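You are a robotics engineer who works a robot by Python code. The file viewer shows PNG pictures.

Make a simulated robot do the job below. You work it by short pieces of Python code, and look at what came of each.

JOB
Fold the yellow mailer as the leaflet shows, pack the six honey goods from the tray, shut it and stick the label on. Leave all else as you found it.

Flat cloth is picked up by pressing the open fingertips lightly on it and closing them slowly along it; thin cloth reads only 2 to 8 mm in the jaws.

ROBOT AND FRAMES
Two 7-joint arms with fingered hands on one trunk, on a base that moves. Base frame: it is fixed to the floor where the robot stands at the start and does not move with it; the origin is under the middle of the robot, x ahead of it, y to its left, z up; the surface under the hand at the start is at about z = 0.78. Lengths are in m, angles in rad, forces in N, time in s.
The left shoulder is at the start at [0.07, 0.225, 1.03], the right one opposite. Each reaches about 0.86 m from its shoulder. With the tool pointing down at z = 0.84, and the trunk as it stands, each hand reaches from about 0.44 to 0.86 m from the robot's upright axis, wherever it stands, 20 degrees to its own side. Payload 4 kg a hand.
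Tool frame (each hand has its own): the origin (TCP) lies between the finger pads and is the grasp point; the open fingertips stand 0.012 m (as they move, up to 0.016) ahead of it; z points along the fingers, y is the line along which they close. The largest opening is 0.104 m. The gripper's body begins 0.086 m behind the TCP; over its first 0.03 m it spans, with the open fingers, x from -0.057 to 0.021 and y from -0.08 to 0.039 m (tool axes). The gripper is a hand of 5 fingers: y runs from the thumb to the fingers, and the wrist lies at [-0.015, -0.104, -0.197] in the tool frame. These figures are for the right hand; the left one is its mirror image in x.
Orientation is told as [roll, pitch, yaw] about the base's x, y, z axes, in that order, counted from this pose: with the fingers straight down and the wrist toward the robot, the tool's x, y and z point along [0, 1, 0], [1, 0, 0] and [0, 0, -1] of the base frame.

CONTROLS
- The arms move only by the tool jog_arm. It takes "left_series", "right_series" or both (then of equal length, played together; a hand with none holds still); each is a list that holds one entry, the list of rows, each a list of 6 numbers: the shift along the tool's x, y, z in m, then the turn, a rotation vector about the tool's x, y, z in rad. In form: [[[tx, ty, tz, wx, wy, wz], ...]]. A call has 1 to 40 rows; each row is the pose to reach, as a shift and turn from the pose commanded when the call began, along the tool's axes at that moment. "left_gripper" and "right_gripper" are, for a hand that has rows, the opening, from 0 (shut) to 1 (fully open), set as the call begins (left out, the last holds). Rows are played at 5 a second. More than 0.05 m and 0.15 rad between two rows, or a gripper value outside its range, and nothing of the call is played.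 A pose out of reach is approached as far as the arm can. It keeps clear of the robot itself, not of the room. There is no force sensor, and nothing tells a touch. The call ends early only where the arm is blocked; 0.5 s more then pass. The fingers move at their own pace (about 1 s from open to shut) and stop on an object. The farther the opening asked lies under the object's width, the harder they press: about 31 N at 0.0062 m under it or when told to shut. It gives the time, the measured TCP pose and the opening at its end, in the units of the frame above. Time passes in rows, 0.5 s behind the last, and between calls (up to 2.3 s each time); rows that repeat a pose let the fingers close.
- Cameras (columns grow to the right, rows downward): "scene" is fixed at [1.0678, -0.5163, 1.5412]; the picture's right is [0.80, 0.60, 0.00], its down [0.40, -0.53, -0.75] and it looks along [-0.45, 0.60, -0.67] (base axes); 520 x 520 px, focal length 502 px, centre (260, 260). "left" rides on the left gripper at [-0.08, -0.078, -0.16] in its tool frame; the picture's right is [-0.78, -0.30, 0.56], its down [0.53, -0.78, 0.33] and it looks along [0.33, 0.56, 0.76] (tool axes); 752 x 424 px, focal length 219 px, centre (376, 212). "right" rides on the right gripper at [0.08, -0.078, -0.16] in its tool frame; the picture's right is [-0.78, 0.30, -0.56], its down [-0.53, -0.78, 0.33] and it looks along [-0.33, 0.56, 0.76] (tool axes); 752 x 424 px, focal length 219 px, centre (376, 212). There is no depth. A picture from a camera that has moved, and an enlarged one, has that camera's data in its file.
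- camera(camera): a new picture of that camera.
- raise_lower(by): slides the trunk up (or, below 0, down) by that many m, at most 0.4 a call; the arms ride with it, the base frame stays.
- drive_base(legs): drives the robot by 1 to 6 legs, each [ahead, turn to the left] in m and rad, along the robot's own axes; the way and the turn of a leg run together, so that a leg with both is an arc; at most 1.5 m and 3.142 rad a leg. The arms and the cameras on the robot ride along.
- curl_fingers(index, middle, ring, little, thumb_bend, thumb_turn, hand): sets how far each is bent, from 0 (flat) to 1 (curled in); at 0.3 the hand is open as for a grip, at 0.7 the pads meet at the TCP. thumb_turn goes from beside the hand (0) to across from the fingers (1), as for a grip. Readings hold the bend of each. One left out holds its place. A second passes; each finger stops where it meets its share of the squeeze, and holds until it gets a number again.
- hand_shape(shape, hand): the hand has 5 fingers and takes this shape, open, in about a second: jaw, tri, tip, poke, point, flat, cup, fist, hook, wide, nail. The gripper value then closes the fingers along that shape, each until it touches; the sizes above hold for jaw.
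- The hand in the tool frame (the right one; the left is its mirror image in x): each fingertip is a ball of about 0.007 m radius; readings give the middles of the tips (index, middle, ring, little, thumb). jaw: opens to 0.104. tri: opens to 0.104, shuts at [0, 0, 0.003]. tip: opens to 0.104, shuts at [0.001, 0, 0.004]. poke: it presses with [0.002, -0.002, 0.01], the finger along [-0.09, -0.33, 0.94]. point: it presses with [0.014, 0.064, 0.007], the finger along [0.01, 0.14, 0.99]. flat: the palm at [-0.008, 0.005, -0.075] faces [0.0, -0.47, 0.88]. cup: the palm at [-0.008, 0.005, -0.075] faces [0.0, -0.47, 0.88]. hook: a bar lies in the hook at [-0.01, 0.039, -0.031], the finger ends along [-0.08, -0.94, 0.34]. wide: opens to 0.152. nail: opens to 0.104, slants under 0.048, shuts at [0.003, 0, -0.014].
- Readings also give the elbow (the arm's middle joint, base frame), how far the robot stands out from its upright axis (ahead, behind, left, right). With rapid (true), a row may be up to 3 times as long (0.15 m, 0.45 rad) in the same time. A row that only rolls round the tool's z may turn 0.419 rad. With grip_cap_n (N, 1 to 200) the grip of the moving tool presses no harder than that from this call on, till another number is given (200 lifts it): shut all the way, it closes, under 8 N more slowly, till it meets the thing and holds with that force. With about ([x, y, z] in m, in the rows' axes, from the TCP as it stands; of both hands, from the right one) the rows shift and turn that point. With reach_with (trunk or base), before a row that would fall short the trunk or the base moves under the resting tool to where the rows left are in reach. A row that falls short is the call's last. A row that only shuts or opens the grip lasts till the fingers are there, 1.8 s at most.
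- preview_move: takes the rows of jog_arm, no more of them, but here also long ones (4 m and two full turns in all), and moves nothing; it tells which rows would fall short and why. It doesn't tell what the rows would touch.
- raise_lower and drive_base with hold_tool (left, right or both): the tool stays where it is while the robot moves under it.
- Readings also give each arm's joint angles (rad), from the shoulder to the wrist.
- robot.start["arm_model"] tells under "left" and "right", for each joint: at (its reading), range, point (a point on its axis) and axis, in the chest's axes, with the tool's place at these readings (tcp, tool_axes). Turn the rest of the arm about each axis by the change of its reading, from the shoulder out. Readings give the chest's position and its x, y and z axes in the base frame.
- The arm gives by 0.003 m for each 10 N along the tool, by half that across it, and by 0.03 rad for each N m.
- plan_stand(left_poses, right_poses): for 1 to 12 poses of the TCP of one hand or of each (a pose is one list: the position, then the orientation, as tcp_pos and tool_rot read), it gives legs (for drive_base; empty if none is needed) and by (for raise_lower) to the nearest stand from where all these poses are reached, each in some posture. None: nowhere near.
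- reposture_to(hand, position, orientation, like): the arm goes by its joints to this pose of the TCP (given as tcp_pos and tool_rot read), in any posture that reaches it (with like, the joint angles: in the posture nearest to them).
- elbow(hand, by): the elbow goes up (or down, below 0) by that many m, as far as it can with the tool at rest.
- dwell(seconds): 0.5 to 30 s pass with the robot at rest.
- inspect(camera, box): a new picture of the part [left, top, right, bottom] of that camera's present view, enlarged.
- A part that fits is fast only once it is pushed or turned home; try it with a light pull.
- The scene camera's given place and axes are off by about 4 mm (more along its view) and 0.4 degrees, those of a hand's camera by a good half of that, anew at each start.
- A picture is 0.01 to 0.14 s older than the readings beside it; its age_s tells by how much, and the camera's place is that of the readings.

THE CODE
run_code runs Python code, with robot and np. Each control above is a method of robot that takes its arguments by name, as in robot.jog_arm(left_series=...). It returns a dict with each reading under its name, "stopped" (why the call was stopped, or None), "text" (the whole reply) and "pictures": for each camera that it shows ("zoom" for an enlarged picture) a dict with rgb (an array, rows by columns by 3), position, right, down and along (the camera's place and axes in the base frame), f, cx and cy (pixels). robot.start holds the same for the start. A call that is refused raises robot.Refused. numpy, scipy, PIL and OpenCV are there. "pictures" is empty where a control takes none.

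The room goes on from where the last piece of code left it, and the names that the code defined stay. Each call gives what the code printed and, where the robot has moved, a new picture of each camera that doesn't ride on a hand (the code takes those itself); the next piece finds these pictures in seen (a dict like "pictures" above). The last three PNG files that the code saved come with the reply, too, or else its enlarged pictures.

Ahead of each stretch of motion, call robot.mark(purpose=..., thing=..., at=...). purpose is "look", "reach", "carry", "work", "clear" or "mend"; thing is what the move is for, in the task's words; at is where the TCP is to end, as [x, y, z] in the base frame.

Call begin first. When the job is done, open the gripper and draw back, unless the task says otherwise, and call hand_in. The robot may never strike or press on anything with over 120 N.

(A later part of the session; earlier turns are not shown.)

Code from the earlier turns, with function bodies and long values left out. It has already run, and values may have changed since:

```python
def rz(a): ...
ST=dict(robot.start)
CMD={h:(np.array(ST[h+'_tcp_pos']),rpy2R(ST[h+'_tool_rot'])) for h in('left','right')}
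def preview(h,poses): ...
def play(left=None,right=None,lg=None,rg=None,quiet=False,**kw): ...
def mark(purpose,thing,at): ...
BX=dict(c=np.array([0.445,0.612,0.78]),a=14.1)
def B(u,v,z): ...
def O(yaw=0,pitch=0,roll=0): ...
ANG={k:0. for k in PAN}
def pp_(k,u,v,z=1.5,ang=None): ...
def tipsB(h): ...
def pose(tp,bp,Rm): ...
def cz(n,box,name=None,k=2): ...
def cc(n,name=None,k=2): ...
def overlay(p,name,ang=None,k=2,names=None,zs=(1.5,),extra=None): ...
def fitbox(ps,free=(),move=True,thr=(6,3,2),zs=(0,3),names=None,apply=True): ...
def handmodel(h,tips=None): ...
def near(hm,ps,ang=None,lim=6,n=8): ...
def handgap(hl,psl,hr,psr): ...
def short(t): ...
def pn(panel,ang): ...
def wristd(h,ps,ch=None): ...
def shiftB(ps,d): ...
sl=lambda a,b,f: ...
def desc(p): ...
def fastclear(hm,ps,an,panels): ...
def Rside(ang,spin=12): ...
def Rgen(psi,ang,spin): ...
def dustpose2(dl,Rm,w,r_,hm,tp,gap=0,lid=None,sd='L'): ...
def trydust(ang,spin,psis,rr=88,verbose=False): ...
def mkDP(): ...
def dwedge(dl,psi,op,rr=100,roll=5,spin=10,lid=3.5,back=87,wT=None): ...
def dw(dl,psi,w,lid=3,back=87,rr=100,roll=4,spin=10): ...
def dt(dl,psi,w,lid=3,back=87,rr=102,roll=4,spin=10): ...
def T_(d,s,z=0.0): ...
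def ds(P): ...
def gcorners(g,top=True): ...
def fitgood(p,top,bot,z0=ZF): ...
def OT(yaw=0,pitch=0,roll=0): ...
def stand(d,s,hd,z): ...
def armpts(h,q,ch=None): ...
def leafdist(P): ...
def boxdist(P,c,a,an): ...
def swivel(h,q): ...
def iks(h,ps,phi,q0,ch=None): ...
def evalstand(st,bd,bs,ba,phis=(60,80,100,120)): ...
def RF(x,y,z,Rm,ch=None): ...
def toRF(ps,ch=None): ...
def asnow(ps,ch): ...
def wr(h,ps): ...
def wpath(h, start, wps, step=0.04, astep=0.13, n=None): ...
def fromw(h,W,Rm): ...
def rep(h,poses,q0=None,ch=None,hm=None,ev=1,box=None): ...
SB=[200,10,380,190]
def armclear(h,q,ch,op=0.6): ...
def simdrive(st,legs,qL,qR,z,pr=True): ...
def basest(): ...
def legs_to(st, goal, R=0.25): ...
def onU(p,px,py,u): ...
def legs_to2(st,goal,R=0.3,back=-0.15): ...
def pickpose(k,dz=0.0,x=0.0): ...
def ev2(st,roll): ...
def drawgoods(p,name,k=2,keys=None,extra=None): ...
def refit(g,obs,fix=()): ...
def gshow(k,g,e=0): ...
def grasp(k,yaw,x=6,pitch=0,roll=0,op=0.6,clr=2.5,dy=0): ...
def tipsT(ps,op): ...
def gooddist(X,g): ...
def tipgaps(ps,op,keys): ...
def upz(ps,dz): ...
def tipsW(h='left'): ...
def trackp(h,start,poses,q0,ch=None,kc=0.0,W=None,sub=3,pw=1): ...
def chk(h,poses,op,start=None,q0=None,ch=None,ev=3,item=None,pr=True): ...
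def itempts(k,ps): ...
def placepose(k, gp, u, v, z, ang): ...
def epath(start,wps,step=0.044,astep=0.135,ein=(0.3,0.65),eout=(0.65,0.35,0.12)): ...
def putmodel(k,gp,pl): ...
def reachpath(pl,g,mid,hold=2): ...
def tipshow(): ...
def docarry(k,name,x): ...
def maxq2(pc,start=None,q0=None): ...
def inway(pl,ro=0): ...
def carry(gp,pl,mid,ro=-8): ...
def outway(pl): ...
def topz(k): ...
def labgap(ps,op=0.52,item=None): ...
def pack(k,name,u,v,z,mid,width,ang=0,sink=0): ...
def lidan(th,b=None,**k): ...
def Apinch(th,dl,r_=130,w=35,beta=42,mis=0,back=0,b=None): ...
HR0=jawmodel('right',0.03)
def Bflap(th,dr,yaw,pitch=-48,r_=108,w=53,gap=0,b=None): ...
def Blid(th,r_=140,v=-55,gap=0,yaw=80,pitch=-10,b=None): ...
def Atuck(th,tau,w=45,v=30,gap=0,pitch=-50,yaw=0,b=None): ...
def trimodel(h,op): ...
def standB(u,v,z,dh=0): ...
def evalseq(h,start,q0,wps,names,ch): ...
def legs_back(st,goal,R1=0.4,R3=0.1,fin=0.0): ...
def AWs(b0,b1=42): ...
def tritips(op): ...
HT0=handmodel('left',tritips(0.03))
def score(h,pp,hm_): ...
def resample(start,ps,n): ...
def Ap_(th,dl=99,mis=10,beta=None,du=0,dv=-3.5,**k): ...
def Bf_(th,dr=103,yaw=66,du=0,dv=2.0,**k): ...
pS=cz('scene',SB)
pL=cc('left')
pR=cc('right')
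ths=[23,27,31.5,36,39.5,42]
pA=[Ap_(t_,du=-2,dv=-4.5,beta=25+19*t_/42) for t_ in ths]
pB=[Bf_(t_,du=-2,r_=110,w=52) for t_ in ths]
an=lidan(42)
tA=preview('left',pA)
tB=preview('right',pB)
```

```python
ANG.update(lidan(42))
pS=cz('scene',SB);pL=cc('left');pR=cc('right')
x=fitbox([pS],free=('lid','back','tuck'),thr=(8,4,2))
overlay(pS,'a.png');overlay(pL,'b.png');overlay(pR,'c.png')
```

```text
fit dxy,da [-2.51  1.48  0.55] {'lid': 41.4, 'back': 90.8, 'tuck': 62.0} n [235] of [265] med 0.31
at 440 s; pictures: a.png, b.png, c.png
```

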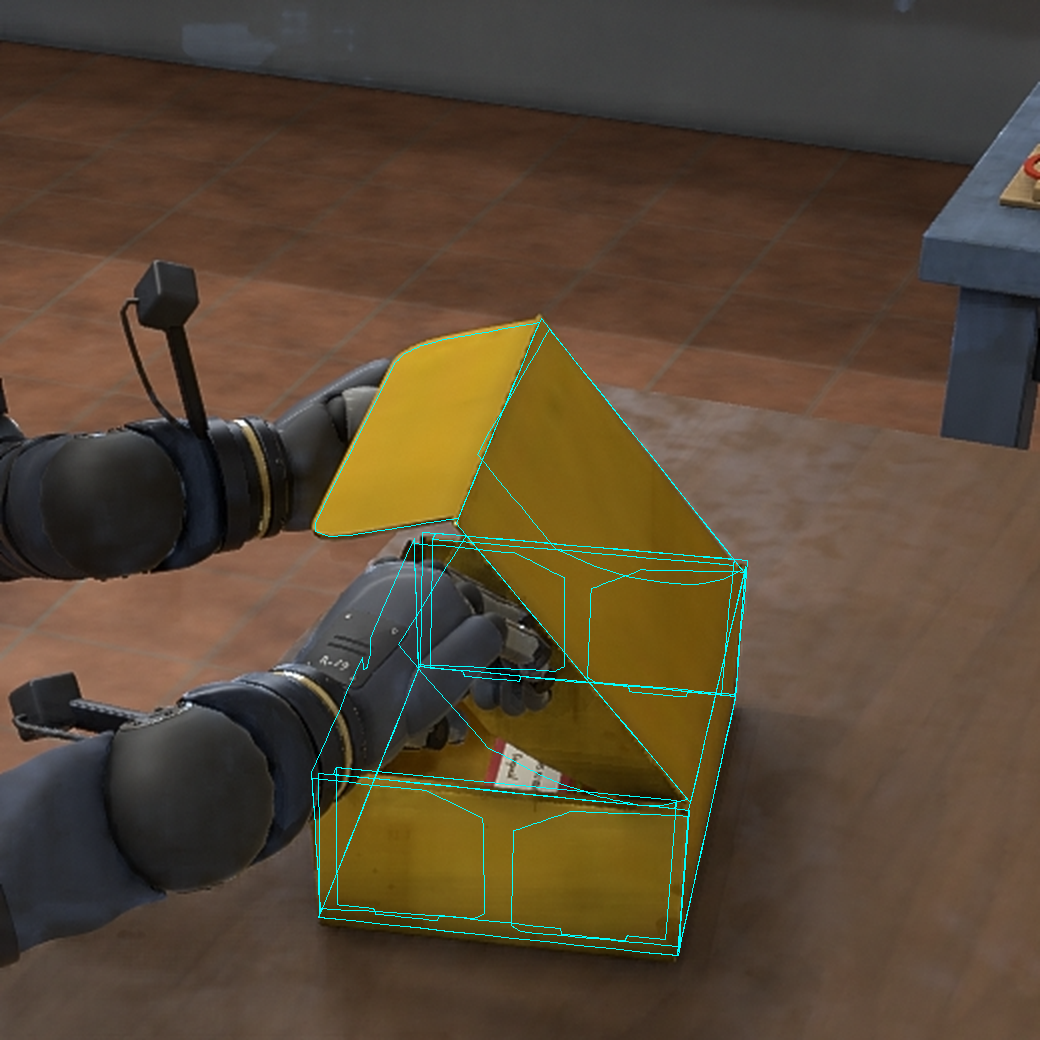

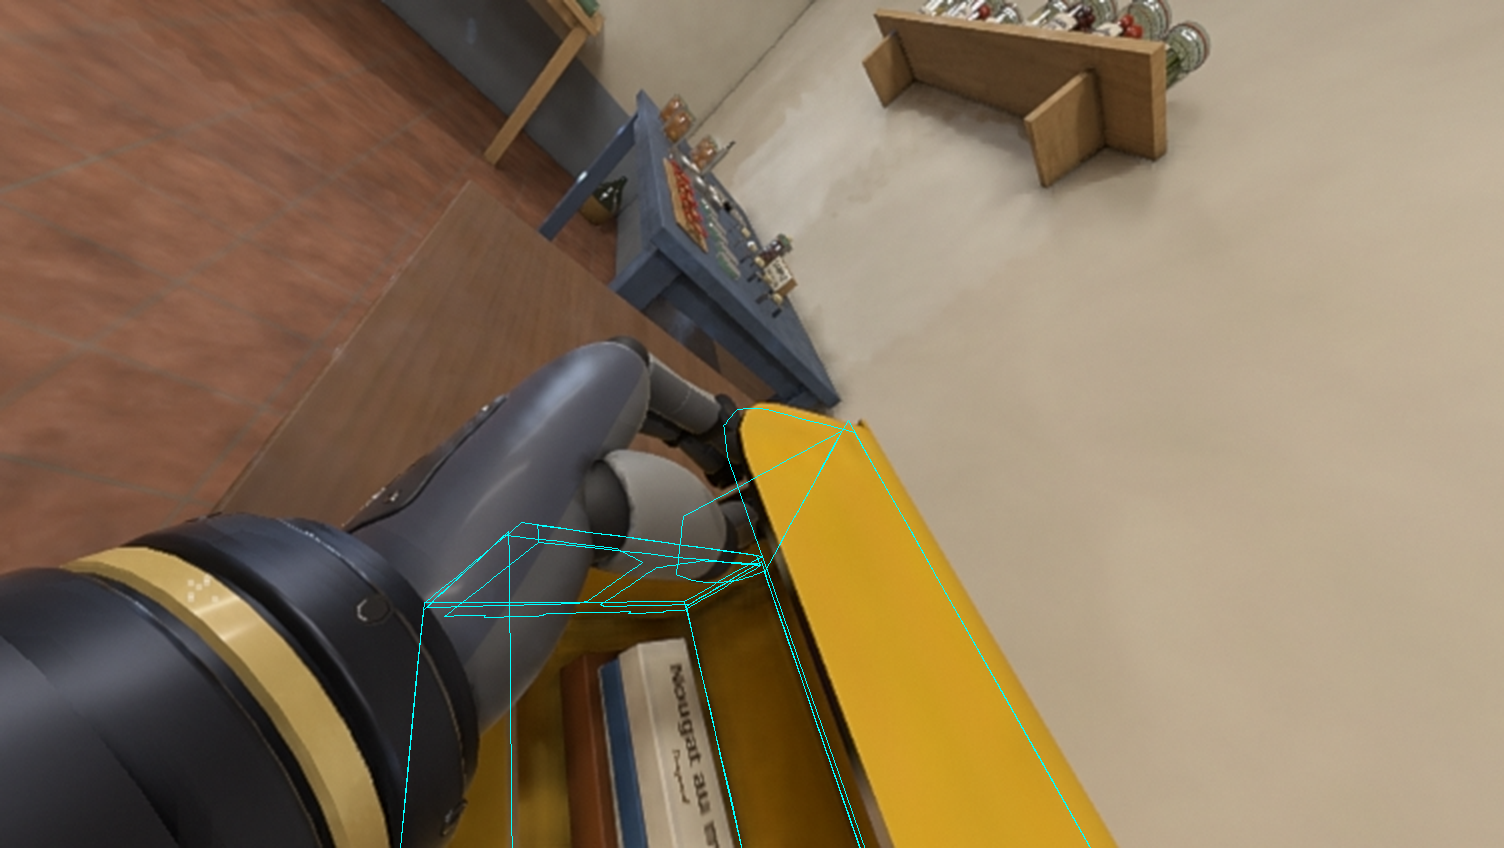

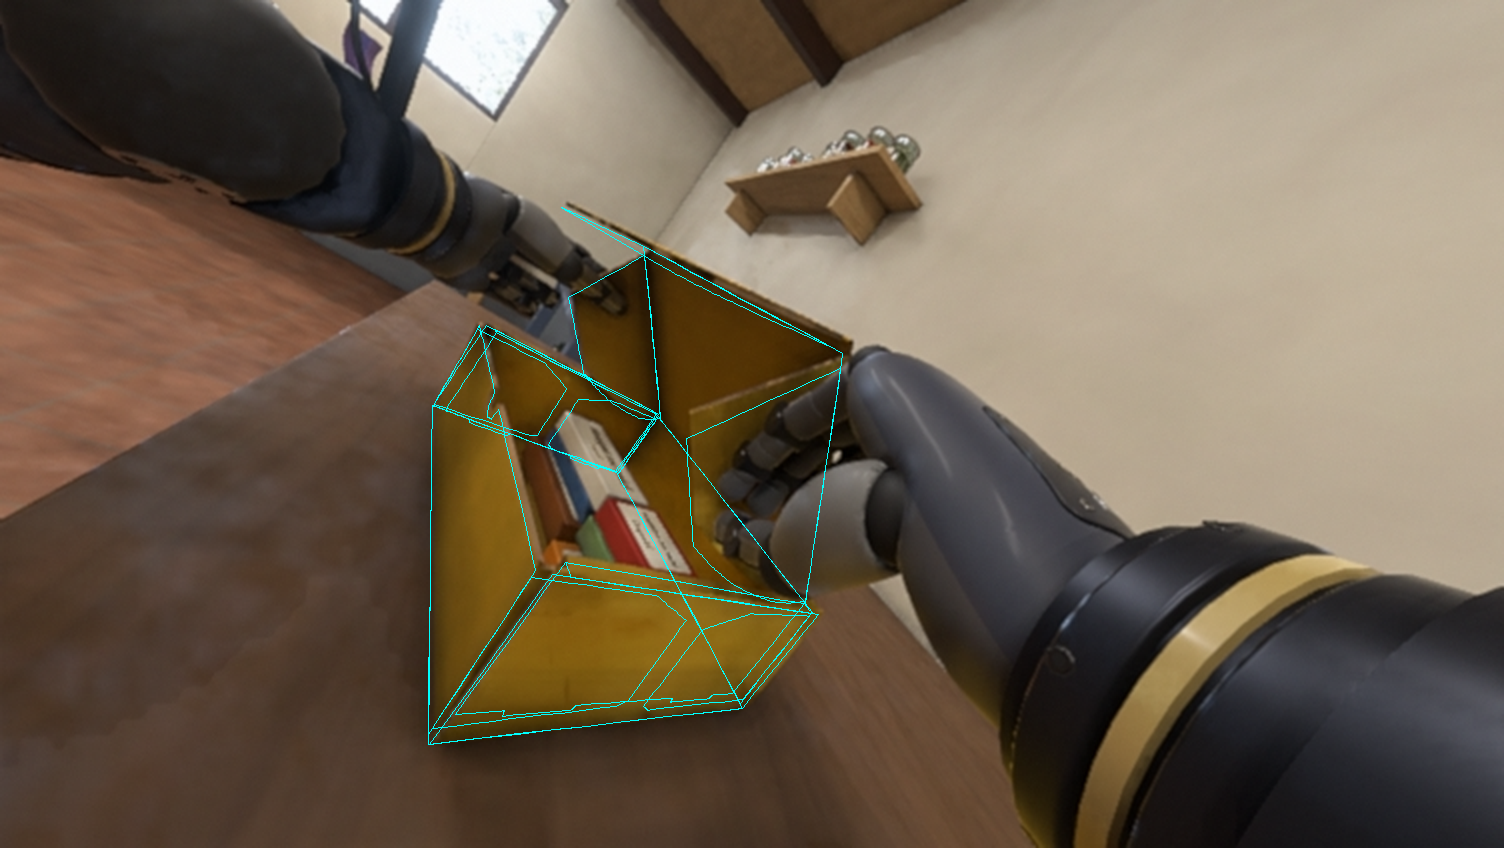

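```python
z1=cz('right',[260,150,360,230],'a.png');z2=cz('scene',[275,110,330,165],'b.png');z3=cz('right',[310,250,420,325],'c.png')
```

```text
at 440 s; pictures: a.png, b.png, c.png
```

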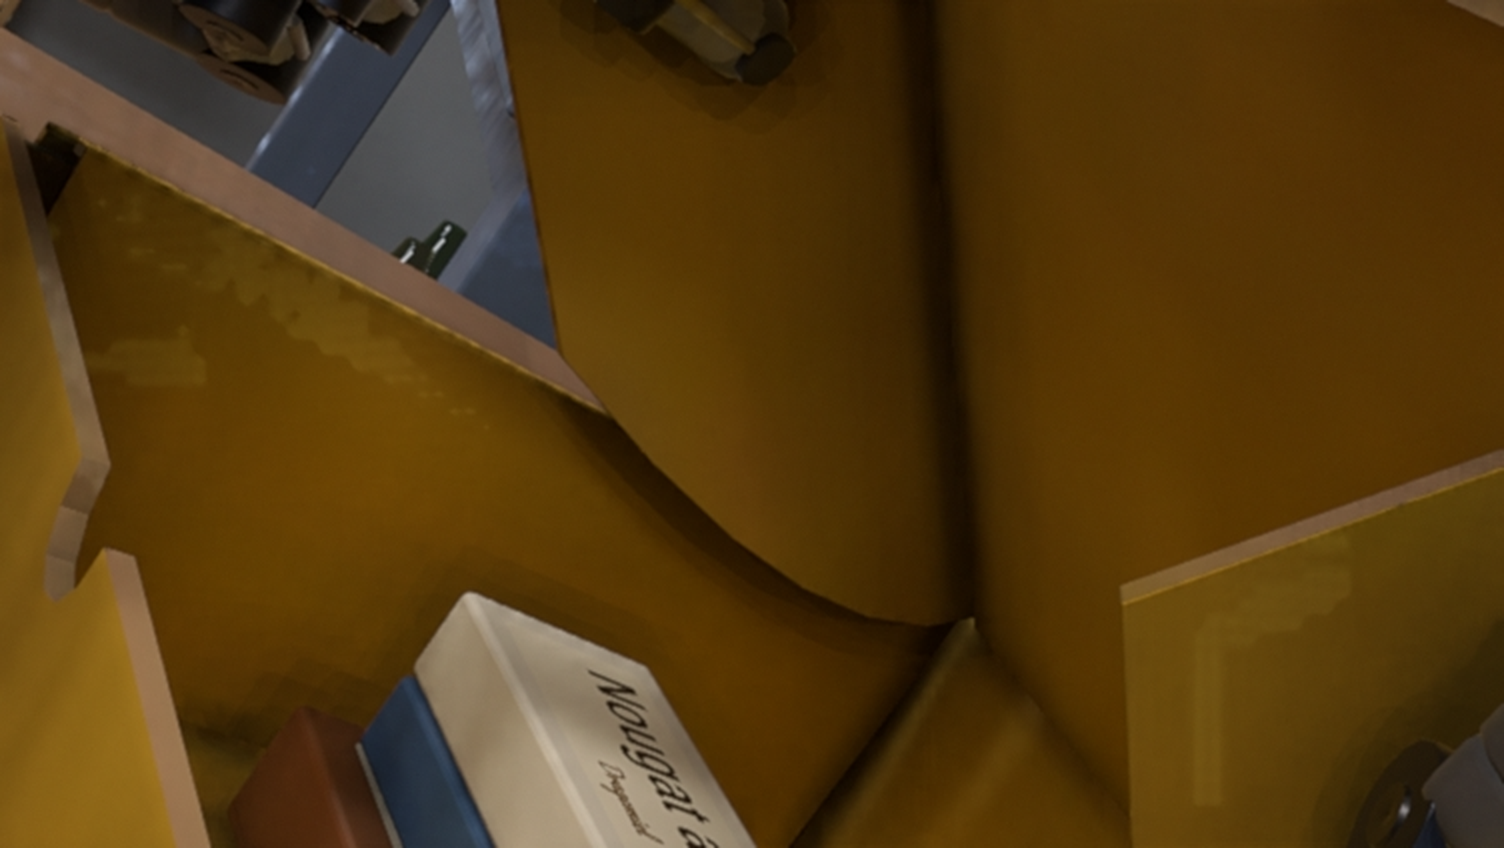

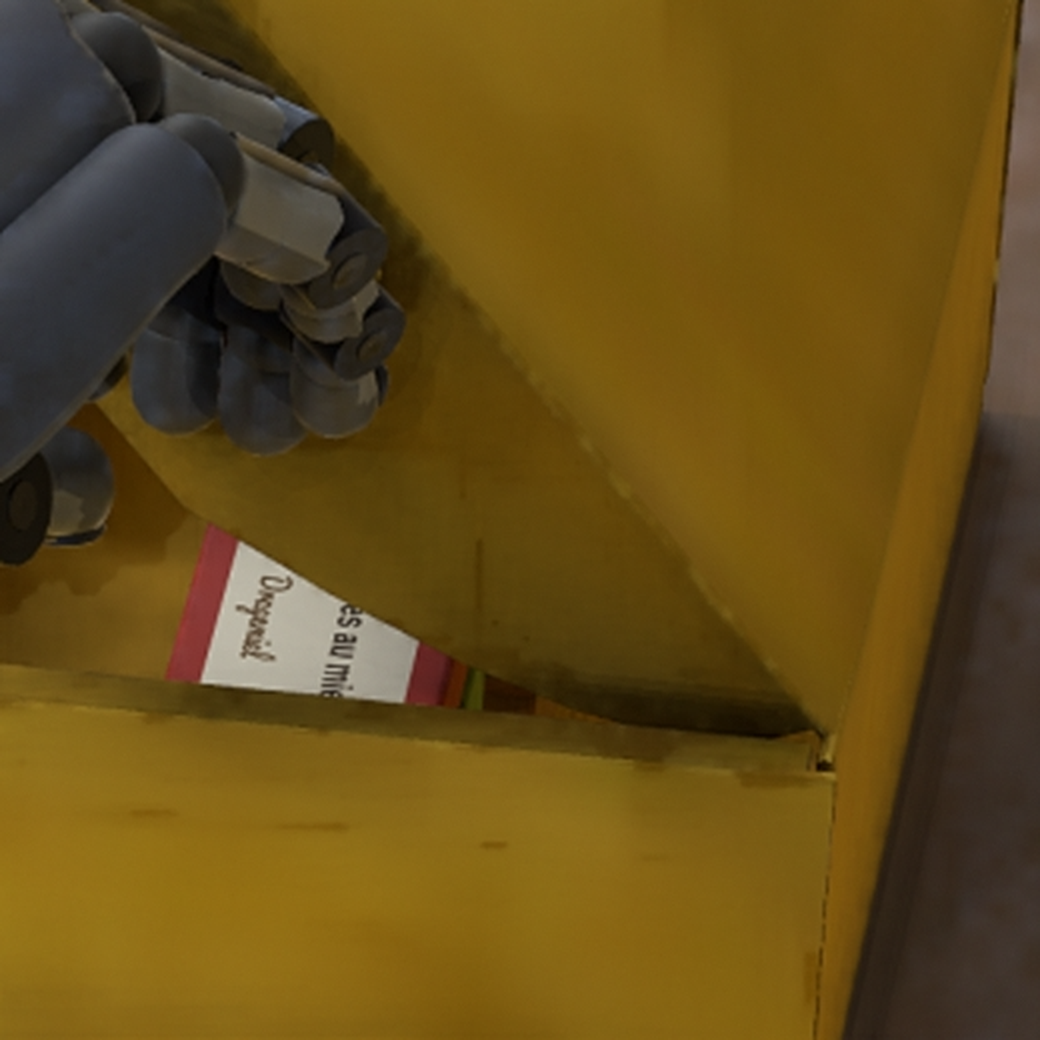

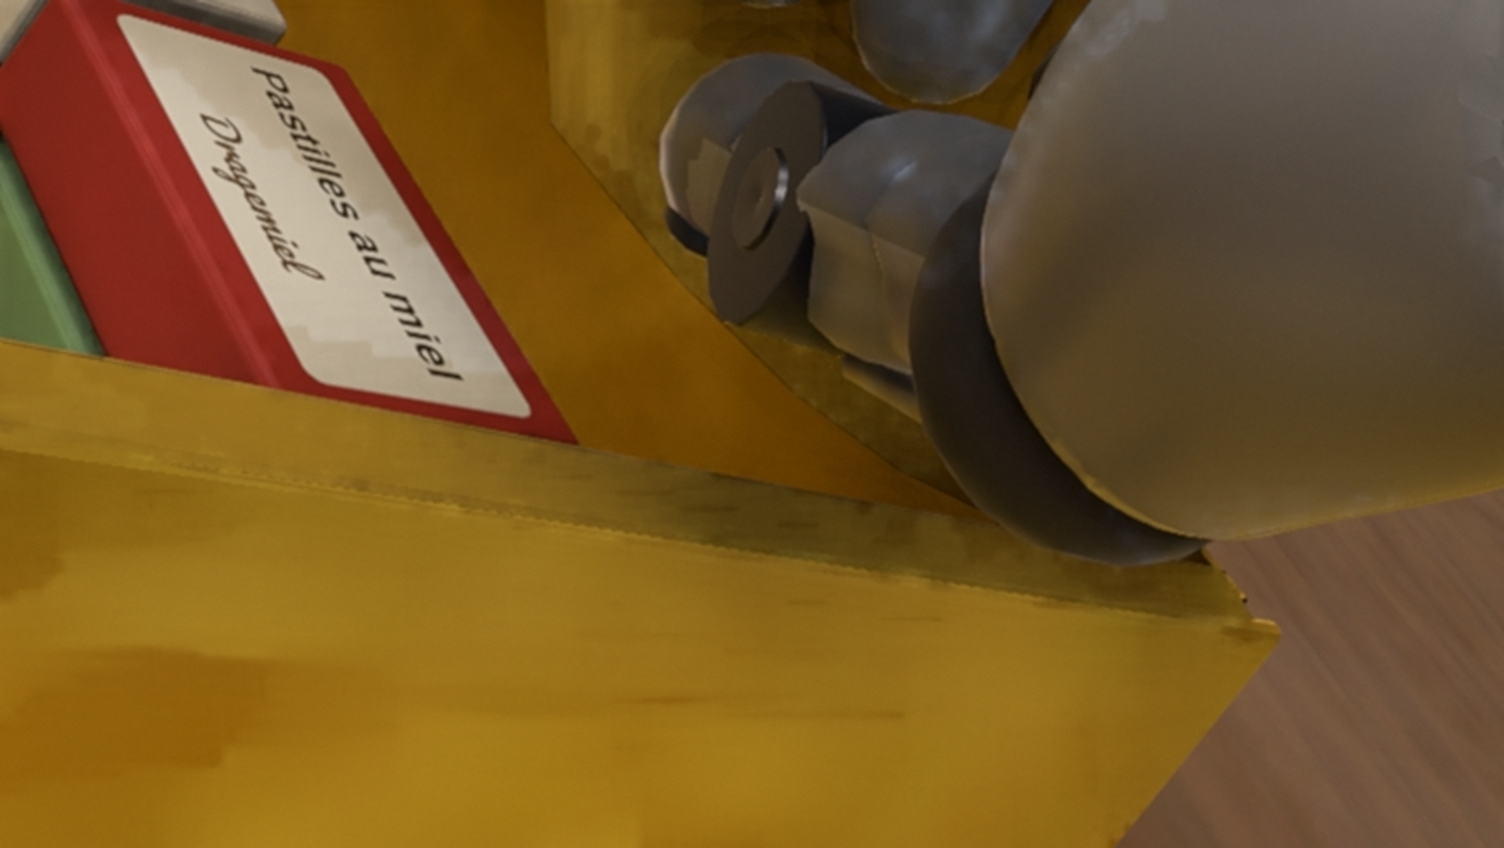

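```python
tR0=np.array(ST['right_fingertips'])*1000;HR0=handmodel('right',tR0);print(tR0.round(1))
ANG.update(dustR=89,dustL=97)
def lidan(th,b=None,**k):
    b=90.3 if b is None else b
    return dict(ANG,back=b,lid=th+90-b,**k)
def Blid2(th,r_=135,v=-55,gap=0,yaw=80,pitch=-14):
    an=lidan(th);p=pose(tR0[0],pp_('lid',163.8+r_,v,-12,an),O(yaw,pitch));n=pn('lid',an)
    for i in range(4): p=shiftB(p,-n*(fastclear(HR0,p,an,['lid'])['lid'].min()-gap))
    return p
BL42=Blid2(42,gap=4);print(desc(BL42),near(HR0,BL42,lidan(42),lim=14))
p0=CMD['right']
pB=epath(p0,[shiftB(p0,(0,-28,2)),(B(0,-178,170),O(70,-38)),(B(28,-125,215),O(77,-22)),shiftB(BL42,(14,-6,13)),BL42],step=0.036,ein=(0.25,0.5),eout=(0.5,0.25,0.1))
chk('right',pB,0.03,ev=1);t=preview('right',pB);print(short(t))
```

```text
[[  6.5   8.    3.7]
 [-11.2   9.4   4.2]
 [-27.    9.9   0.4]
 [-43.5  11.3 -12.3]
 [ -0.6 -10.    1.9]]
([11.0, -65.0, 188.0], [80.0, -14.0, 0.0]) indexD-lid:4o thumbD-lid:5o thumbP-lid:11o
0 [ -24. -138.  120.] [ 0.35  0.8  -0.52  1.87 -1.08  0.64  1.97] e0.0 sw57 wd413 leaf142 armbox180 armtable100 hand-4 m0.64 indexD
1 [ -24. -155.  121.] [ 0.33  0.82 -0.48  1.86 -1.03  0.67  1.93] e0.1 sw58 wd416 leaf143 armbox196 armtable104 hand12 m0.66 indexD
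2 [  -9. -171.  142.] [ 0.49  0.88 -0.55  1.81 -1.05  0.76  2.05] e0.4 sw61 wd426 leaf132 armbox209 armtable127 hand29 m0.70 indexD
3 [   0. -178.  172.] [ 0.68  0.9  -0.62  1.78 -1.1   0.86  2.19] e0.4 sw62 wd434 leaf124 armbox215 armtable147 hand36 m0.73 indexD
4 [   9. -163.  196.] [ 0.87  0.86 -0.73  1.75 -1.19  0.96  2.34] e0.4 sw61 wd442 leaf120 armbox207 armtable168 hand28 m0.66 indexD
5 [  22. -138.  212.] [ 1.04  0.76 -0.83  1.68 -1.28  1.06  2.44] e0.3 sw61 wd458 leaf129 armbox195 armtable188 hand32 m0.56 indexD
6 [  32. -108.  213.] [ 1.15  0.66 -0.91  1.6  -1.35  1.13  2.5 ] e0.2 sw61 wd475 leaf149 armbox179 armtable203 hand37 m0.50 thumbD
7 [ 30. -76. 205.] [ 1.21  0.58 -0.99  1.58 -1.41  1.15  2.56] e0.1 sw62 wd480 leaf168 armbox156 armtable210 hand30 m0.44 thumbD
8 [ 19. -68. 196.] [ 1.21  0.57 -1.02  1.61 -1.43  1.14  2.6 ] e0.0 sw64 wd473 leaf169 armbox144 armtable209 hand16 m0.41 thumbD
9 [ 14. -66. 190.] [ 1.2   0.58 -1.03  1.64 -1.44  1.12  2.61] e0.0 sw64 wd467 leaf167 armbox137 armtable207 hand9 m0.39 thumbD
10 [ 11. -65. 188.] [ 1.2   0.59 -1.03  1.65 -1.45  1.11  2.61] e0.0 sw65 wd465 leaf166 armbox134 armtable207 hand5 m0.39 thumbD
n 11 worst: e0.4 wd 413..480 leaf120 armbox134 armtable100 hand-4(@0) m0.39 q [ 1.2   0.59 -1.03  1.65 -1.45  1.11  2.61] sw65
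every row is in reach
at 440 s; pictures: scene
```

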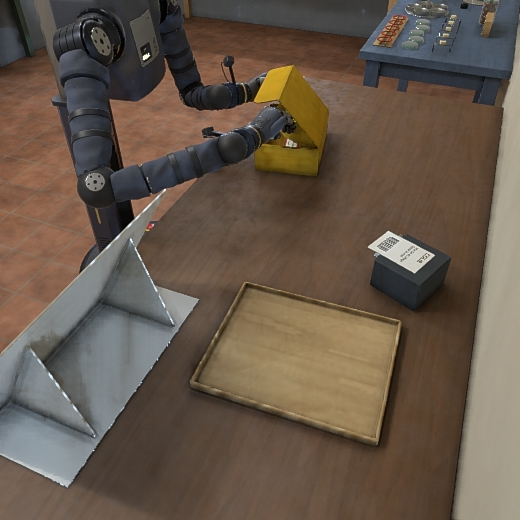

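```python
mark('reach','lid',BL42[0]);r=play(right=pB);print(tipsB('right').round(1))
```

```text
right tcp [0.3757 0.5692 0.9684] rpy [ -0.3 -13.9 105.3] err mm [0.9 1.5 0.4] deg [-0.  -0.3 -0. ] gap 0.0046 q [ 1.16  0.56 -0.96  1.65 -1.49  1.16  2.62]
[[  7.9 -54.  186.5]
 [ 25.6 -55.6 186.4]
 [ 41.1 -58.8 190.3]
 [ 57.  -63.3 203.1]
 [ 11.8 -72.9 184. ]]
at 442 s; pictures: scene
```

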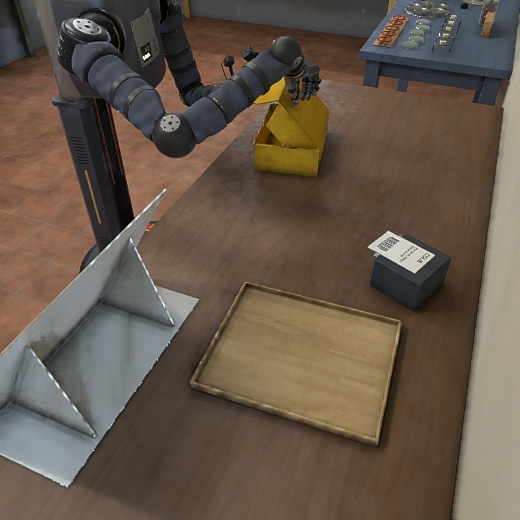

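```python
pS=cz('scene',SB,'a.png');pL=cc('left');pR=cc('right','c.png')
overlay(pL,'b.png')
```

```text
at 442 s; pictures: a.png, c.png, b.png
```

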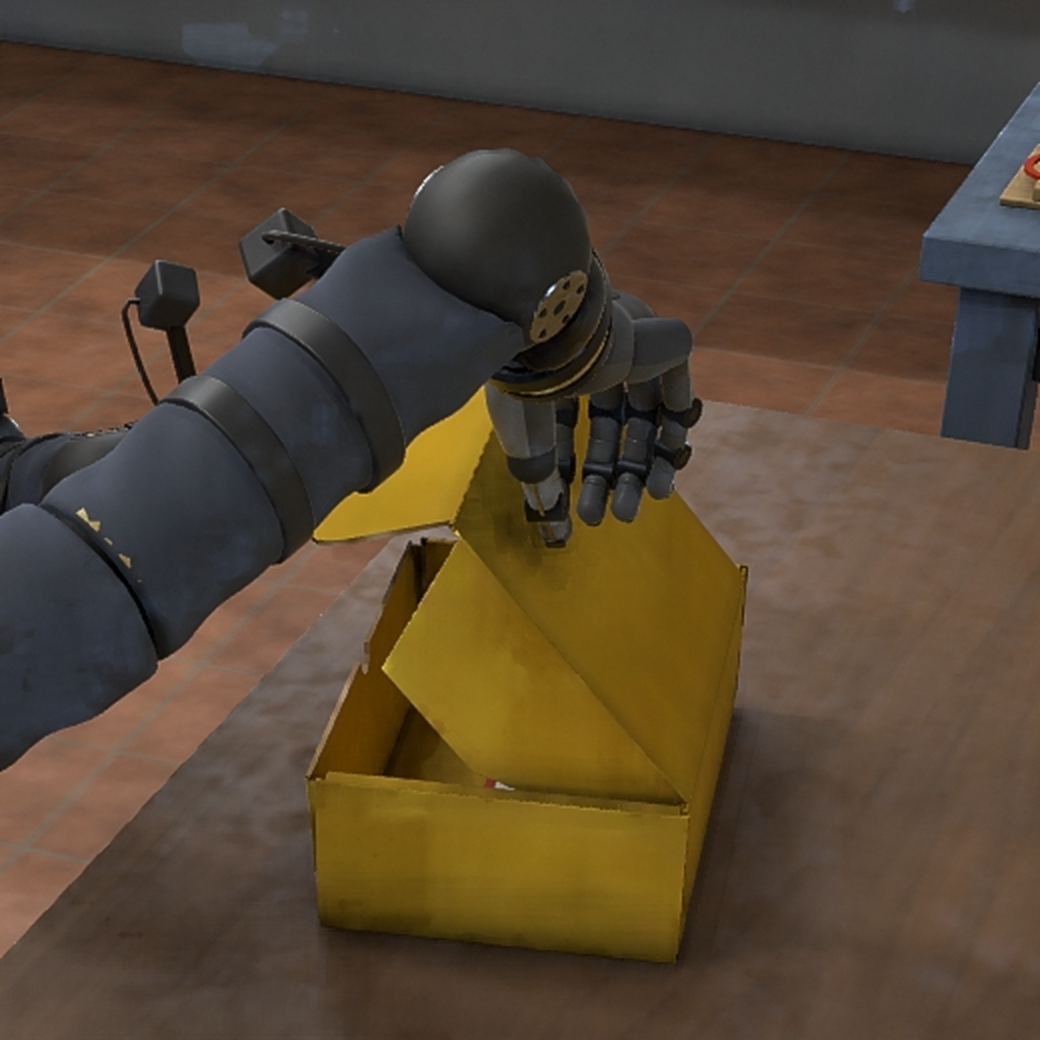

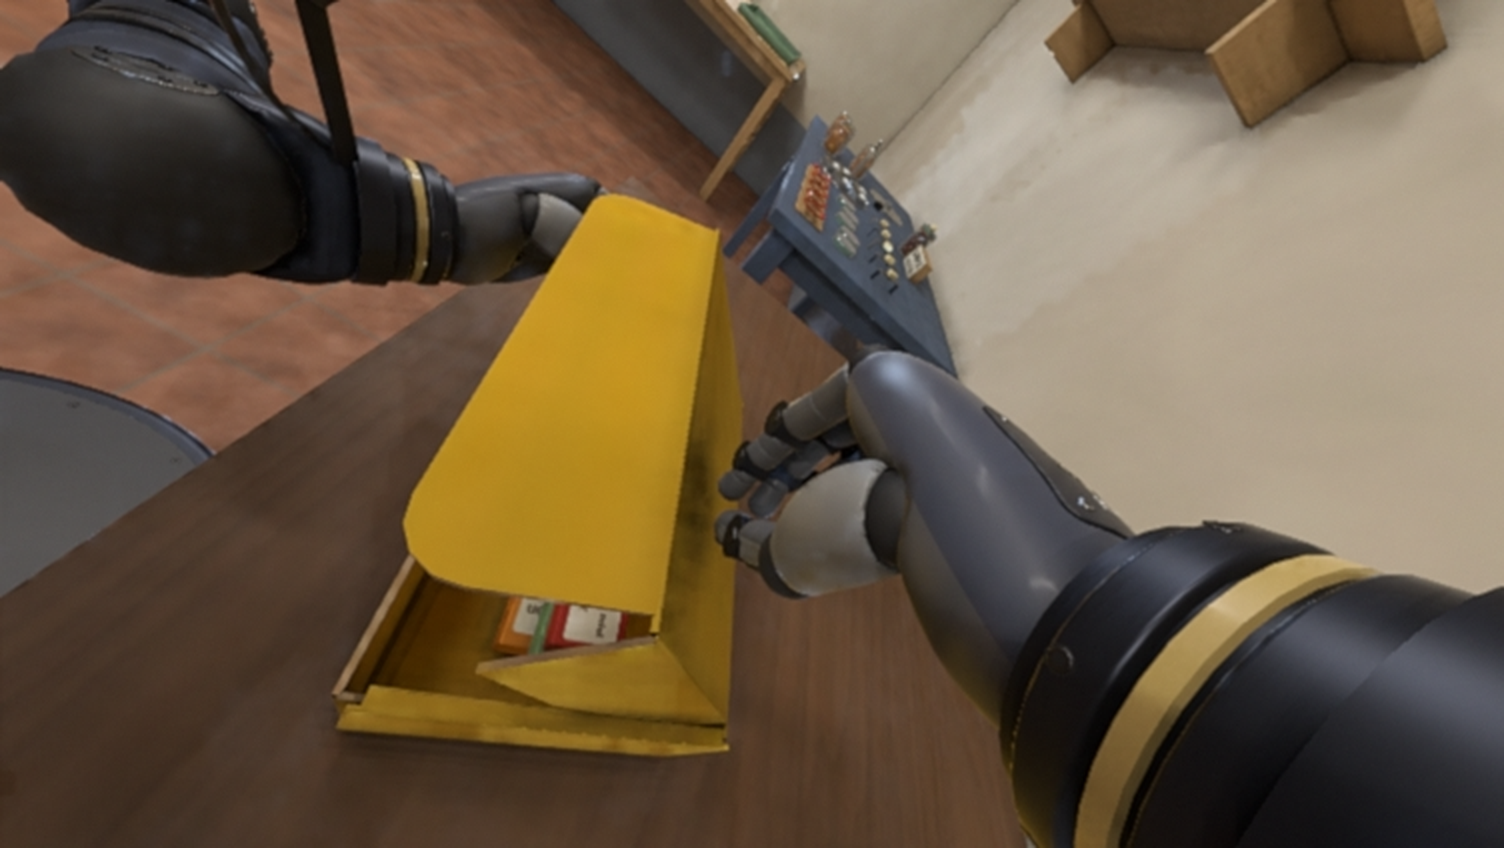

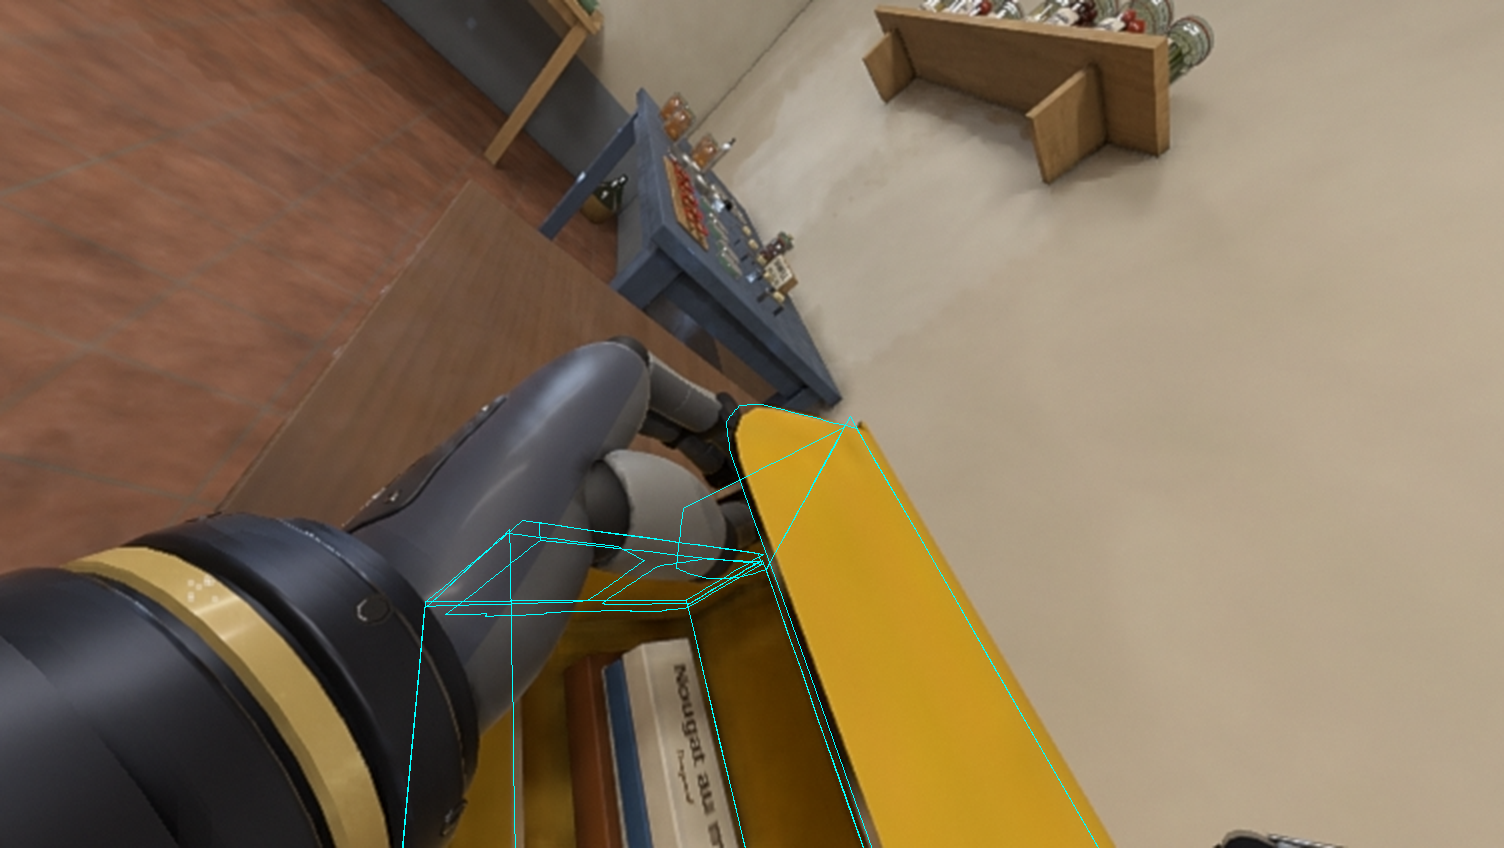

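```python
HT3=handmodel('left',tritips(0.3))
def Atk(th,tau,w=42,v=15,gap=0,pitch=-52,yaw=5,hm_=None):
    hm_=hm_ or HT0;an=lidan(th,tuck=tau);p=pose([0,0,3],pp_('tuck',332.6+w,v,-20,an),O(yaw,pitch));n=pn('tuck',an)
    for i in range(5): p=shiftB(p,-n*(fastclear(hm_,p,an,['tuck'])['tuck'].min()-gap))
    return p
p0=CMD['left'];zt_=p0[1][:,2]
Aout=(p0[0]-zt_*0.092+rz(BX['a'])@np.array([0,0.003,-0.002]),p0[1])
Ahov=Atk(55,62,gap=14,hm_=HT3);print(desc(Aout),desc(Ahov))
seg1=[p0,shiftB(p0,(0,1.5,0))]+[sl(p0,Aout,f) for f in (0.15,0.42,0.72,1.0)]
via=(B(-150,75,180),sl(Aout,Ahov,0.5)[1])
seg2=epath(Aout,[via,shiftB(Ahov,(-18,6,8)),Ahov],step=0.04,astep=0.135,ein=(0.7,),eout=(0.6,0.3))
pA=seg1+seg2;n=len(pA)
thl=[42]*6+list(np.interp(np.arange(n-6),[0,1,7,n],[42.5,44,55,55]))
pB=[Blid2(t_,gap=4-2*(t_-42)/13) for t_ in thl]
for i,(a,b,t_) in enumerate(zip(pA,pB,thl)):
    an=lidan(t_,dustL=90);print(i,round(t_),desc(a),near(HT3,a,an,lim=25,n=4),'| hands',handgap(HT3,a,HR0,b)[0])
chk('left',pA,0.3,pr=False);print(short(preview('left',pA)),short(preview('right',pB)))
```

```text
([-119.0, 116.0, 151.0], [89.0, -1.0, -88.0]) ([-105.0, 15.0, 186.0], [5.0, -52.0, -0.0])
0 42 ([-27.0, 111.0, 150.0], [89.0, -1.0, -88.0]) indexD-dustL:1o middleD-dustL:2o ringM-dustL:3o ringD-dustL:6i | hands 133
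1 42 ([-27.0, 112.0, 150.0], [89.0, -1.0, -88.0]) indexD-dustL:2o middleD-dustL:3o ringM-dustL:4o ringD-dustL:5i | hands 134
2 42 ([-41.0, 112.0, 150.0], [89.0, -1.0, -88.0]) indexD-dustL:1o middleD-dustL:3o indexM-dustL:10o middleM-dustL:14o | hands 139
3 42 ([-66.0, 113.0, 150.0], [89.0, -1.0, -88.0]) middleD-dustL:7o indexD-dustL:12o middleM-dustL:23o thumbP-tuck:24i | hands 151
4 42 ([-93.0, 115.0, 151.0], [89.0, -1.0, -88.0])  | hands 165
5 42 ([-119.0, 116.0, 151.0], [89.0, -1.0, -88.0])  | hands 181
6 42 ([-125.0, 112.0, 155.0], [87.0, -5.0, -86.0])  | hands 181
7 44 ([-132.0, 105.0, 161.0], [84.0, -12.0, -83.0])  | hands 179
8 46 ([-137.0, 98.0, 166.0], [81.0, -19.0, -79.0]) indexD-tuck:23o | hands 176
9 48 ([-142.0, 91.0, 171.0], [78.0, -25.0, -75.0]) middleD-tuck:25o | hands 173
10 50 ([-146.0, 84.0, 175.0], [73.0, -31.0, -71.0])  | hands 170
11 51 ([-149.0, 77.0, 179.0], [68.0, -37.0, -65.0])  | hands 168
12 53 ([-152.0, 70.0, 182.0], [61.0, -42.0, -58.0])  | hands 162
13 55 ([-152.0, 62.0, 185.0], [54.0, -46.0, -50.0])  | hands 151
14 55 ([-151.0, 52.0, 188.0], [44.0, -50.0, -40.0])  | hands 140
15 55 ([-147.0, 42.0, 191.0], [33.0, -52.0, -29.0])  | hands 128
16 55 ([-139.0, 32.0, 193.0], [21.0, -53.0, -17.0])  | hands 114
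17 55 ([-128.0, 24.0, 194.0], [9.0, -53.0, -5.0])  | hands 98
18 55 ([-116.0, 18.0, 191.0], [5.0, -52.0, -0.0]) thumbD-tuck:23o | hands 84
19 55 ([-105.0, 15.0, 186.0], [5.0, -52.0, -0.0]) thumbD-tuck:14o | hands 75
n 20 worst: e2.7 wd 234..357 leaf536 armbox94 armtable97 hand5(@0) m0.00 q [ 0.1   0.19 -1.06  2.45 -1.15 -1.42  0.81] sw12
left hand would fall short: row 10, 11, 12, 13, 14, 15, 16, 17, 18, 19, 20 (row 10: the arm would meet the robot's body; short by 0.006 m and 0.087 rad; another posture of the arm reaches the last pose; with reach_with the robot looks for a place from which the rows are in reach) every row is in reach
at 442 s; pictures: scene
```

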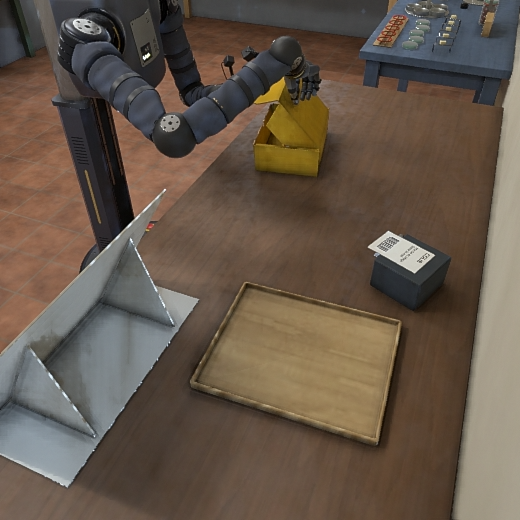

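```python
def Atk(th,tau,w=42,v=22,gap=0,beta=34,yaw=78,hm_=None):
    hm_=hm_ or HT0;an=lidan(th,tuck=tau);p=pose([0,0,3],pp_('tuck',332.6+w,v,-20,an),O(yaw,0,beta-90));n=pn('tuck',an)
    for i in range(5): p=shiftB(p,-n*(fastclear(hm_,p,an,['tuck'])['tuck'].min()-gap))
    return p
Ahov=Atk(55,62,gap=14,hm_=HT3);print(desc(Ahov),near(HT3,Ahov,lidan(55),lim=30))
via=(B(-138,72,182),sl(Aout,Ahov,0.55)[1])
seg2=epath(Aout,[via,Ahov],step=0.026,astep=0.1,ein=(0.7,),eout=(0.6,0.3))
pA=seg1+seg2;n=len(pA)
thl=[42]*5+list(np.interp(np.arange(n-5),[0,1,4,n],[42.5,45,55,55]))
pB=[Blid2(t_,gap=4-2*(t_-42)/13) for t_ in thl]
for i,(a,b,t_) in enumerate(zip(pA,pB,thl)):
    an=lidan(t_,dustL=90);print(i,round(t_),desc(a),near(HT3,a,an,lim=25,n=4),'| hands',handgap(HT3,a,HR0,b)[0])
q=chk('left',pA,0.3,pr=False);print(short(preview('left',pA)),short(preview('right',pB)))
TS=[(55,62,42,34),(55,75,42,32),(56,90,42,28),(58,102,42,24),(61,110,42,20),(65,110,38,18),(70,106,30,16),(73,102,24,15)]
for th_,ta,w_,be in TS:
    a=Atk(th_,ta,w=w_,beta=be);an=lidan(th_,tuck=ta,dustL=90);print(th_,ta,desc(a),'tip',pp_('tuck',404.4,0,1.5,an).round(),near(HT0,a,an,lim=16,n=6),round(wristd('left',a)),handgap(HT0,a,HR0,Blid2(th_))[0])
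print(pp_('front',-163.8,50,3),short(preview('left',pA+[Atk(t_[0],t_[1],w=t_[2],beta=t_[3]) for t_ in TS])))
```

```text
([-104.0, 23.0, 184.0], [78.0, 0.0, -56.0]) middleD-tuck:14o indexD-tuck:23o middleM-tuck:23o thumbD-tuck:24o
0 42 ([-27.0, 111.0, 150.0], [89.0, -1.0, -88.0]) indexD-dustL:1o middleD-dustL:2o ringM-dustL:3o ringD-dustL:6i | hands 133
1 42 ([-27.0, 112.0, 150.0], [89.0, -1.0, -88.0]) indexD-dustL:2o middleD-dustL:3o ringM-dustL:4o ringD-dustL:5i | hands 134
2 42 ([-41.0, 112.0, 150.0], [89.0, -1.0, -88.0]) indexD-dustL:1o middleD-dustL:3o indexM-dustL:10o middleM-dustL:14o | hands 139
3 42 ([-66.0, 113.0, 150.0], [89.0, -1.0, -88.0]) middleD-dustL:7o indexD-dustL:12o middleM-dustL:23o thumbP-tuck:24i | hands 151
4 42 ([-93.0, 115.0, 151.0], [89.0, -1.0, -88.0])  | hands 165
5 42 ([-119.0, 116.0, 151.0], [89.0, -1.0, -88.0])  | hands 181
6 45 ([-124.0, 107.0, 160.0], [88.0, -1.0, -85.0]) thumbD-tuck:18i indexD-tuck:22i | hands 172
7 48 ([-129.0, 94.0, 171.0], [86.0, -1.0, -80.0]) thumbD-tuck:14o middleD-tuck:15o indexD-tuck:16o | hands 160
8 52 ([-134.0, 82.0, 179.0], [84.0, -1.0, -75.0]) middleD-tuck:18o | hands 150
9 55 ([-138.0, 70.0, 182.0], [83.0, -1.0, -70.0])  | hands 141
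10 55 ([-133.0, 56.0, 183.0], [81.0, -1.0, -65.0])  | hands 129
11 55 ([-119.0, 38.0, 184.0], [79.0, -0.0, -60.0]) middleD-tuck:21o | hands 108
12 55 ([-109.0, 28.0, 184.0], [78.0, -0.0, -57.0]) middleD-tuck:16o | hands 94
13 55 ([-104.0, 23.0, 184.0], [78.0, 0.0, -56.0]) middleD-tuck:14o indexD-tuck:23o middleM-tuck:23o thumbD-tuck:24o | hands 88
n 14 worst: e0.2 wd 258..357 leaf569 armbox94 armtable97 hand-7(@13) m0.07 q [ 0.06 -0.23 -0.92  2.32 -1.3  -1.84  1.8 ] sw-5
left hand would fall short: row 9, 10, 11 (row 9: the arm would meet the robot's body; short by 0.007 m and 0.035 rad; the last pose is in reach with the trunk moved by 0.05 m; with reach_with the robot looks for a place from which the rows are in reach) every row is in reach
55 62 ([-97.0, 23.0, 170.0], [78.0, 0.0, -56.0]) tip [-115.    0.  142.] middleD-tuck:0o thumbD-tuck:8o indexD-tuck:9o middleM-tuck:10o 299 88
55 75 ([-94.0, 23.0, 160.0], [78.0, 0.0, -58.0]) tip [-106.    0.  128.] middleD-tuck:-0o indexD-tuck:6o thumbD-tuck:7o middleM-tuck:10o 303 87
56 90 ([-89.0, 23.0, 145.0], [78.0, -0.0, -62.0]) tip [-93.   0. 112.] middleD-tuck:0o indexD-tuck:2o thumbD-tuck:6o middleM-tuck:10o 312 84
58 102 ([-84.0, 23.0, 133.0], [78.0, -0.0, -66.0]) tip [-80.   0.  99.] indexD-tuck:-0o middleD-tuck:1o thumbD-tuck:5o middleM-tuck:11o indexM-tuck:16o 323 80
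61 110 ([-82.0, 23.0, 121.0], [78.0, 0.0, -70.0]) tip [-71.   0.  88.] indexD-tuck:0o middleD-tuck:3o thumbD-tuck:7o middleM-tuck:12o indexM-tuck:15o 334 79
65 110 ([-85.0, 23.0, 113.0], [78.0, 0.0, -72.0]) tip [-72.   0.  77.] indexD-tuck:0o middleD-tuck:3o thumbD-tuck:7o middleM-tuck:13o indexM-tuck:15o 339 78
70 106 ([-89.0, 23.0, 107.0], [78.0, 0.0, -74.0]) tip [-76.   0.  64.] indexD-tuck:0o middleD-tuck:3o thumbD-tuck:7o middleD-front:12i middleM-tuck:13o indexD-lid:15i 344 76
73 102 ([-92.0, 23.0, 105.0], [78.0, 0.0, -75.0]) tip [-80.   0.  55.] indexD-tuck:-0o middleD-tuck:3o thumbD-tuck:7o indexD-lid:9i middleD-front:10i middleM-tuck:12o 346 74
[-89.8948  50.      77.4441] left hand would fall short: row 9, 10, 11 (row 9: the arm would meet the robot's body; short by 0.007 m and 0.035 rad; another posture of the arm reaches the last pose; with reach_with the robot looks for a place from which the rows are in reach)
at 442 s; pictures: scene
```

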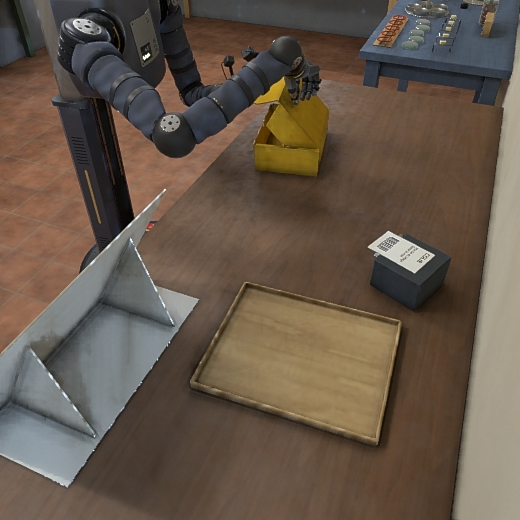

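```python
print(ANG,BX)
print(desc(CMD['left']),desc(CMD['right']))
```

```text
{'base': 0.0, 'front': np.float64(87.32108995052401), 'back': np.float64(90.83563754976903), 'lid': np.float64(41.39320305133799), 'tuck': np.float64(62.00620165744209), 'earFR': 90, 'earBR': 90, 'outR': 90, 'stripR': 92, 'inR': 88, 'dustR': 89, 'earFL': 90, 'earBL': 90, 'outL': 90, 'stripL': 88, 'inL': 92, 'dustL': 97, 'tilt': 0, 'roll': 0} {'c': array([0.337 , 0.6213, 0.7802]), 'a': np.float64(25.266531385588628)}
([-27.0, 111.0, 150.0], [89.0, -1.0, -88.0]) ([11.0, -65.0, 188.0], [80.0, -14.0, 0.0])
at 442 s; pictures: none, as the robot has not moved
```

```python
ps=cz('scene',SB,'s.png'); pl=cc('left','l.png'); pr=cc('right','r.png')
```

```text
at 442 s; pictures: s.png, l.png, r.png
```

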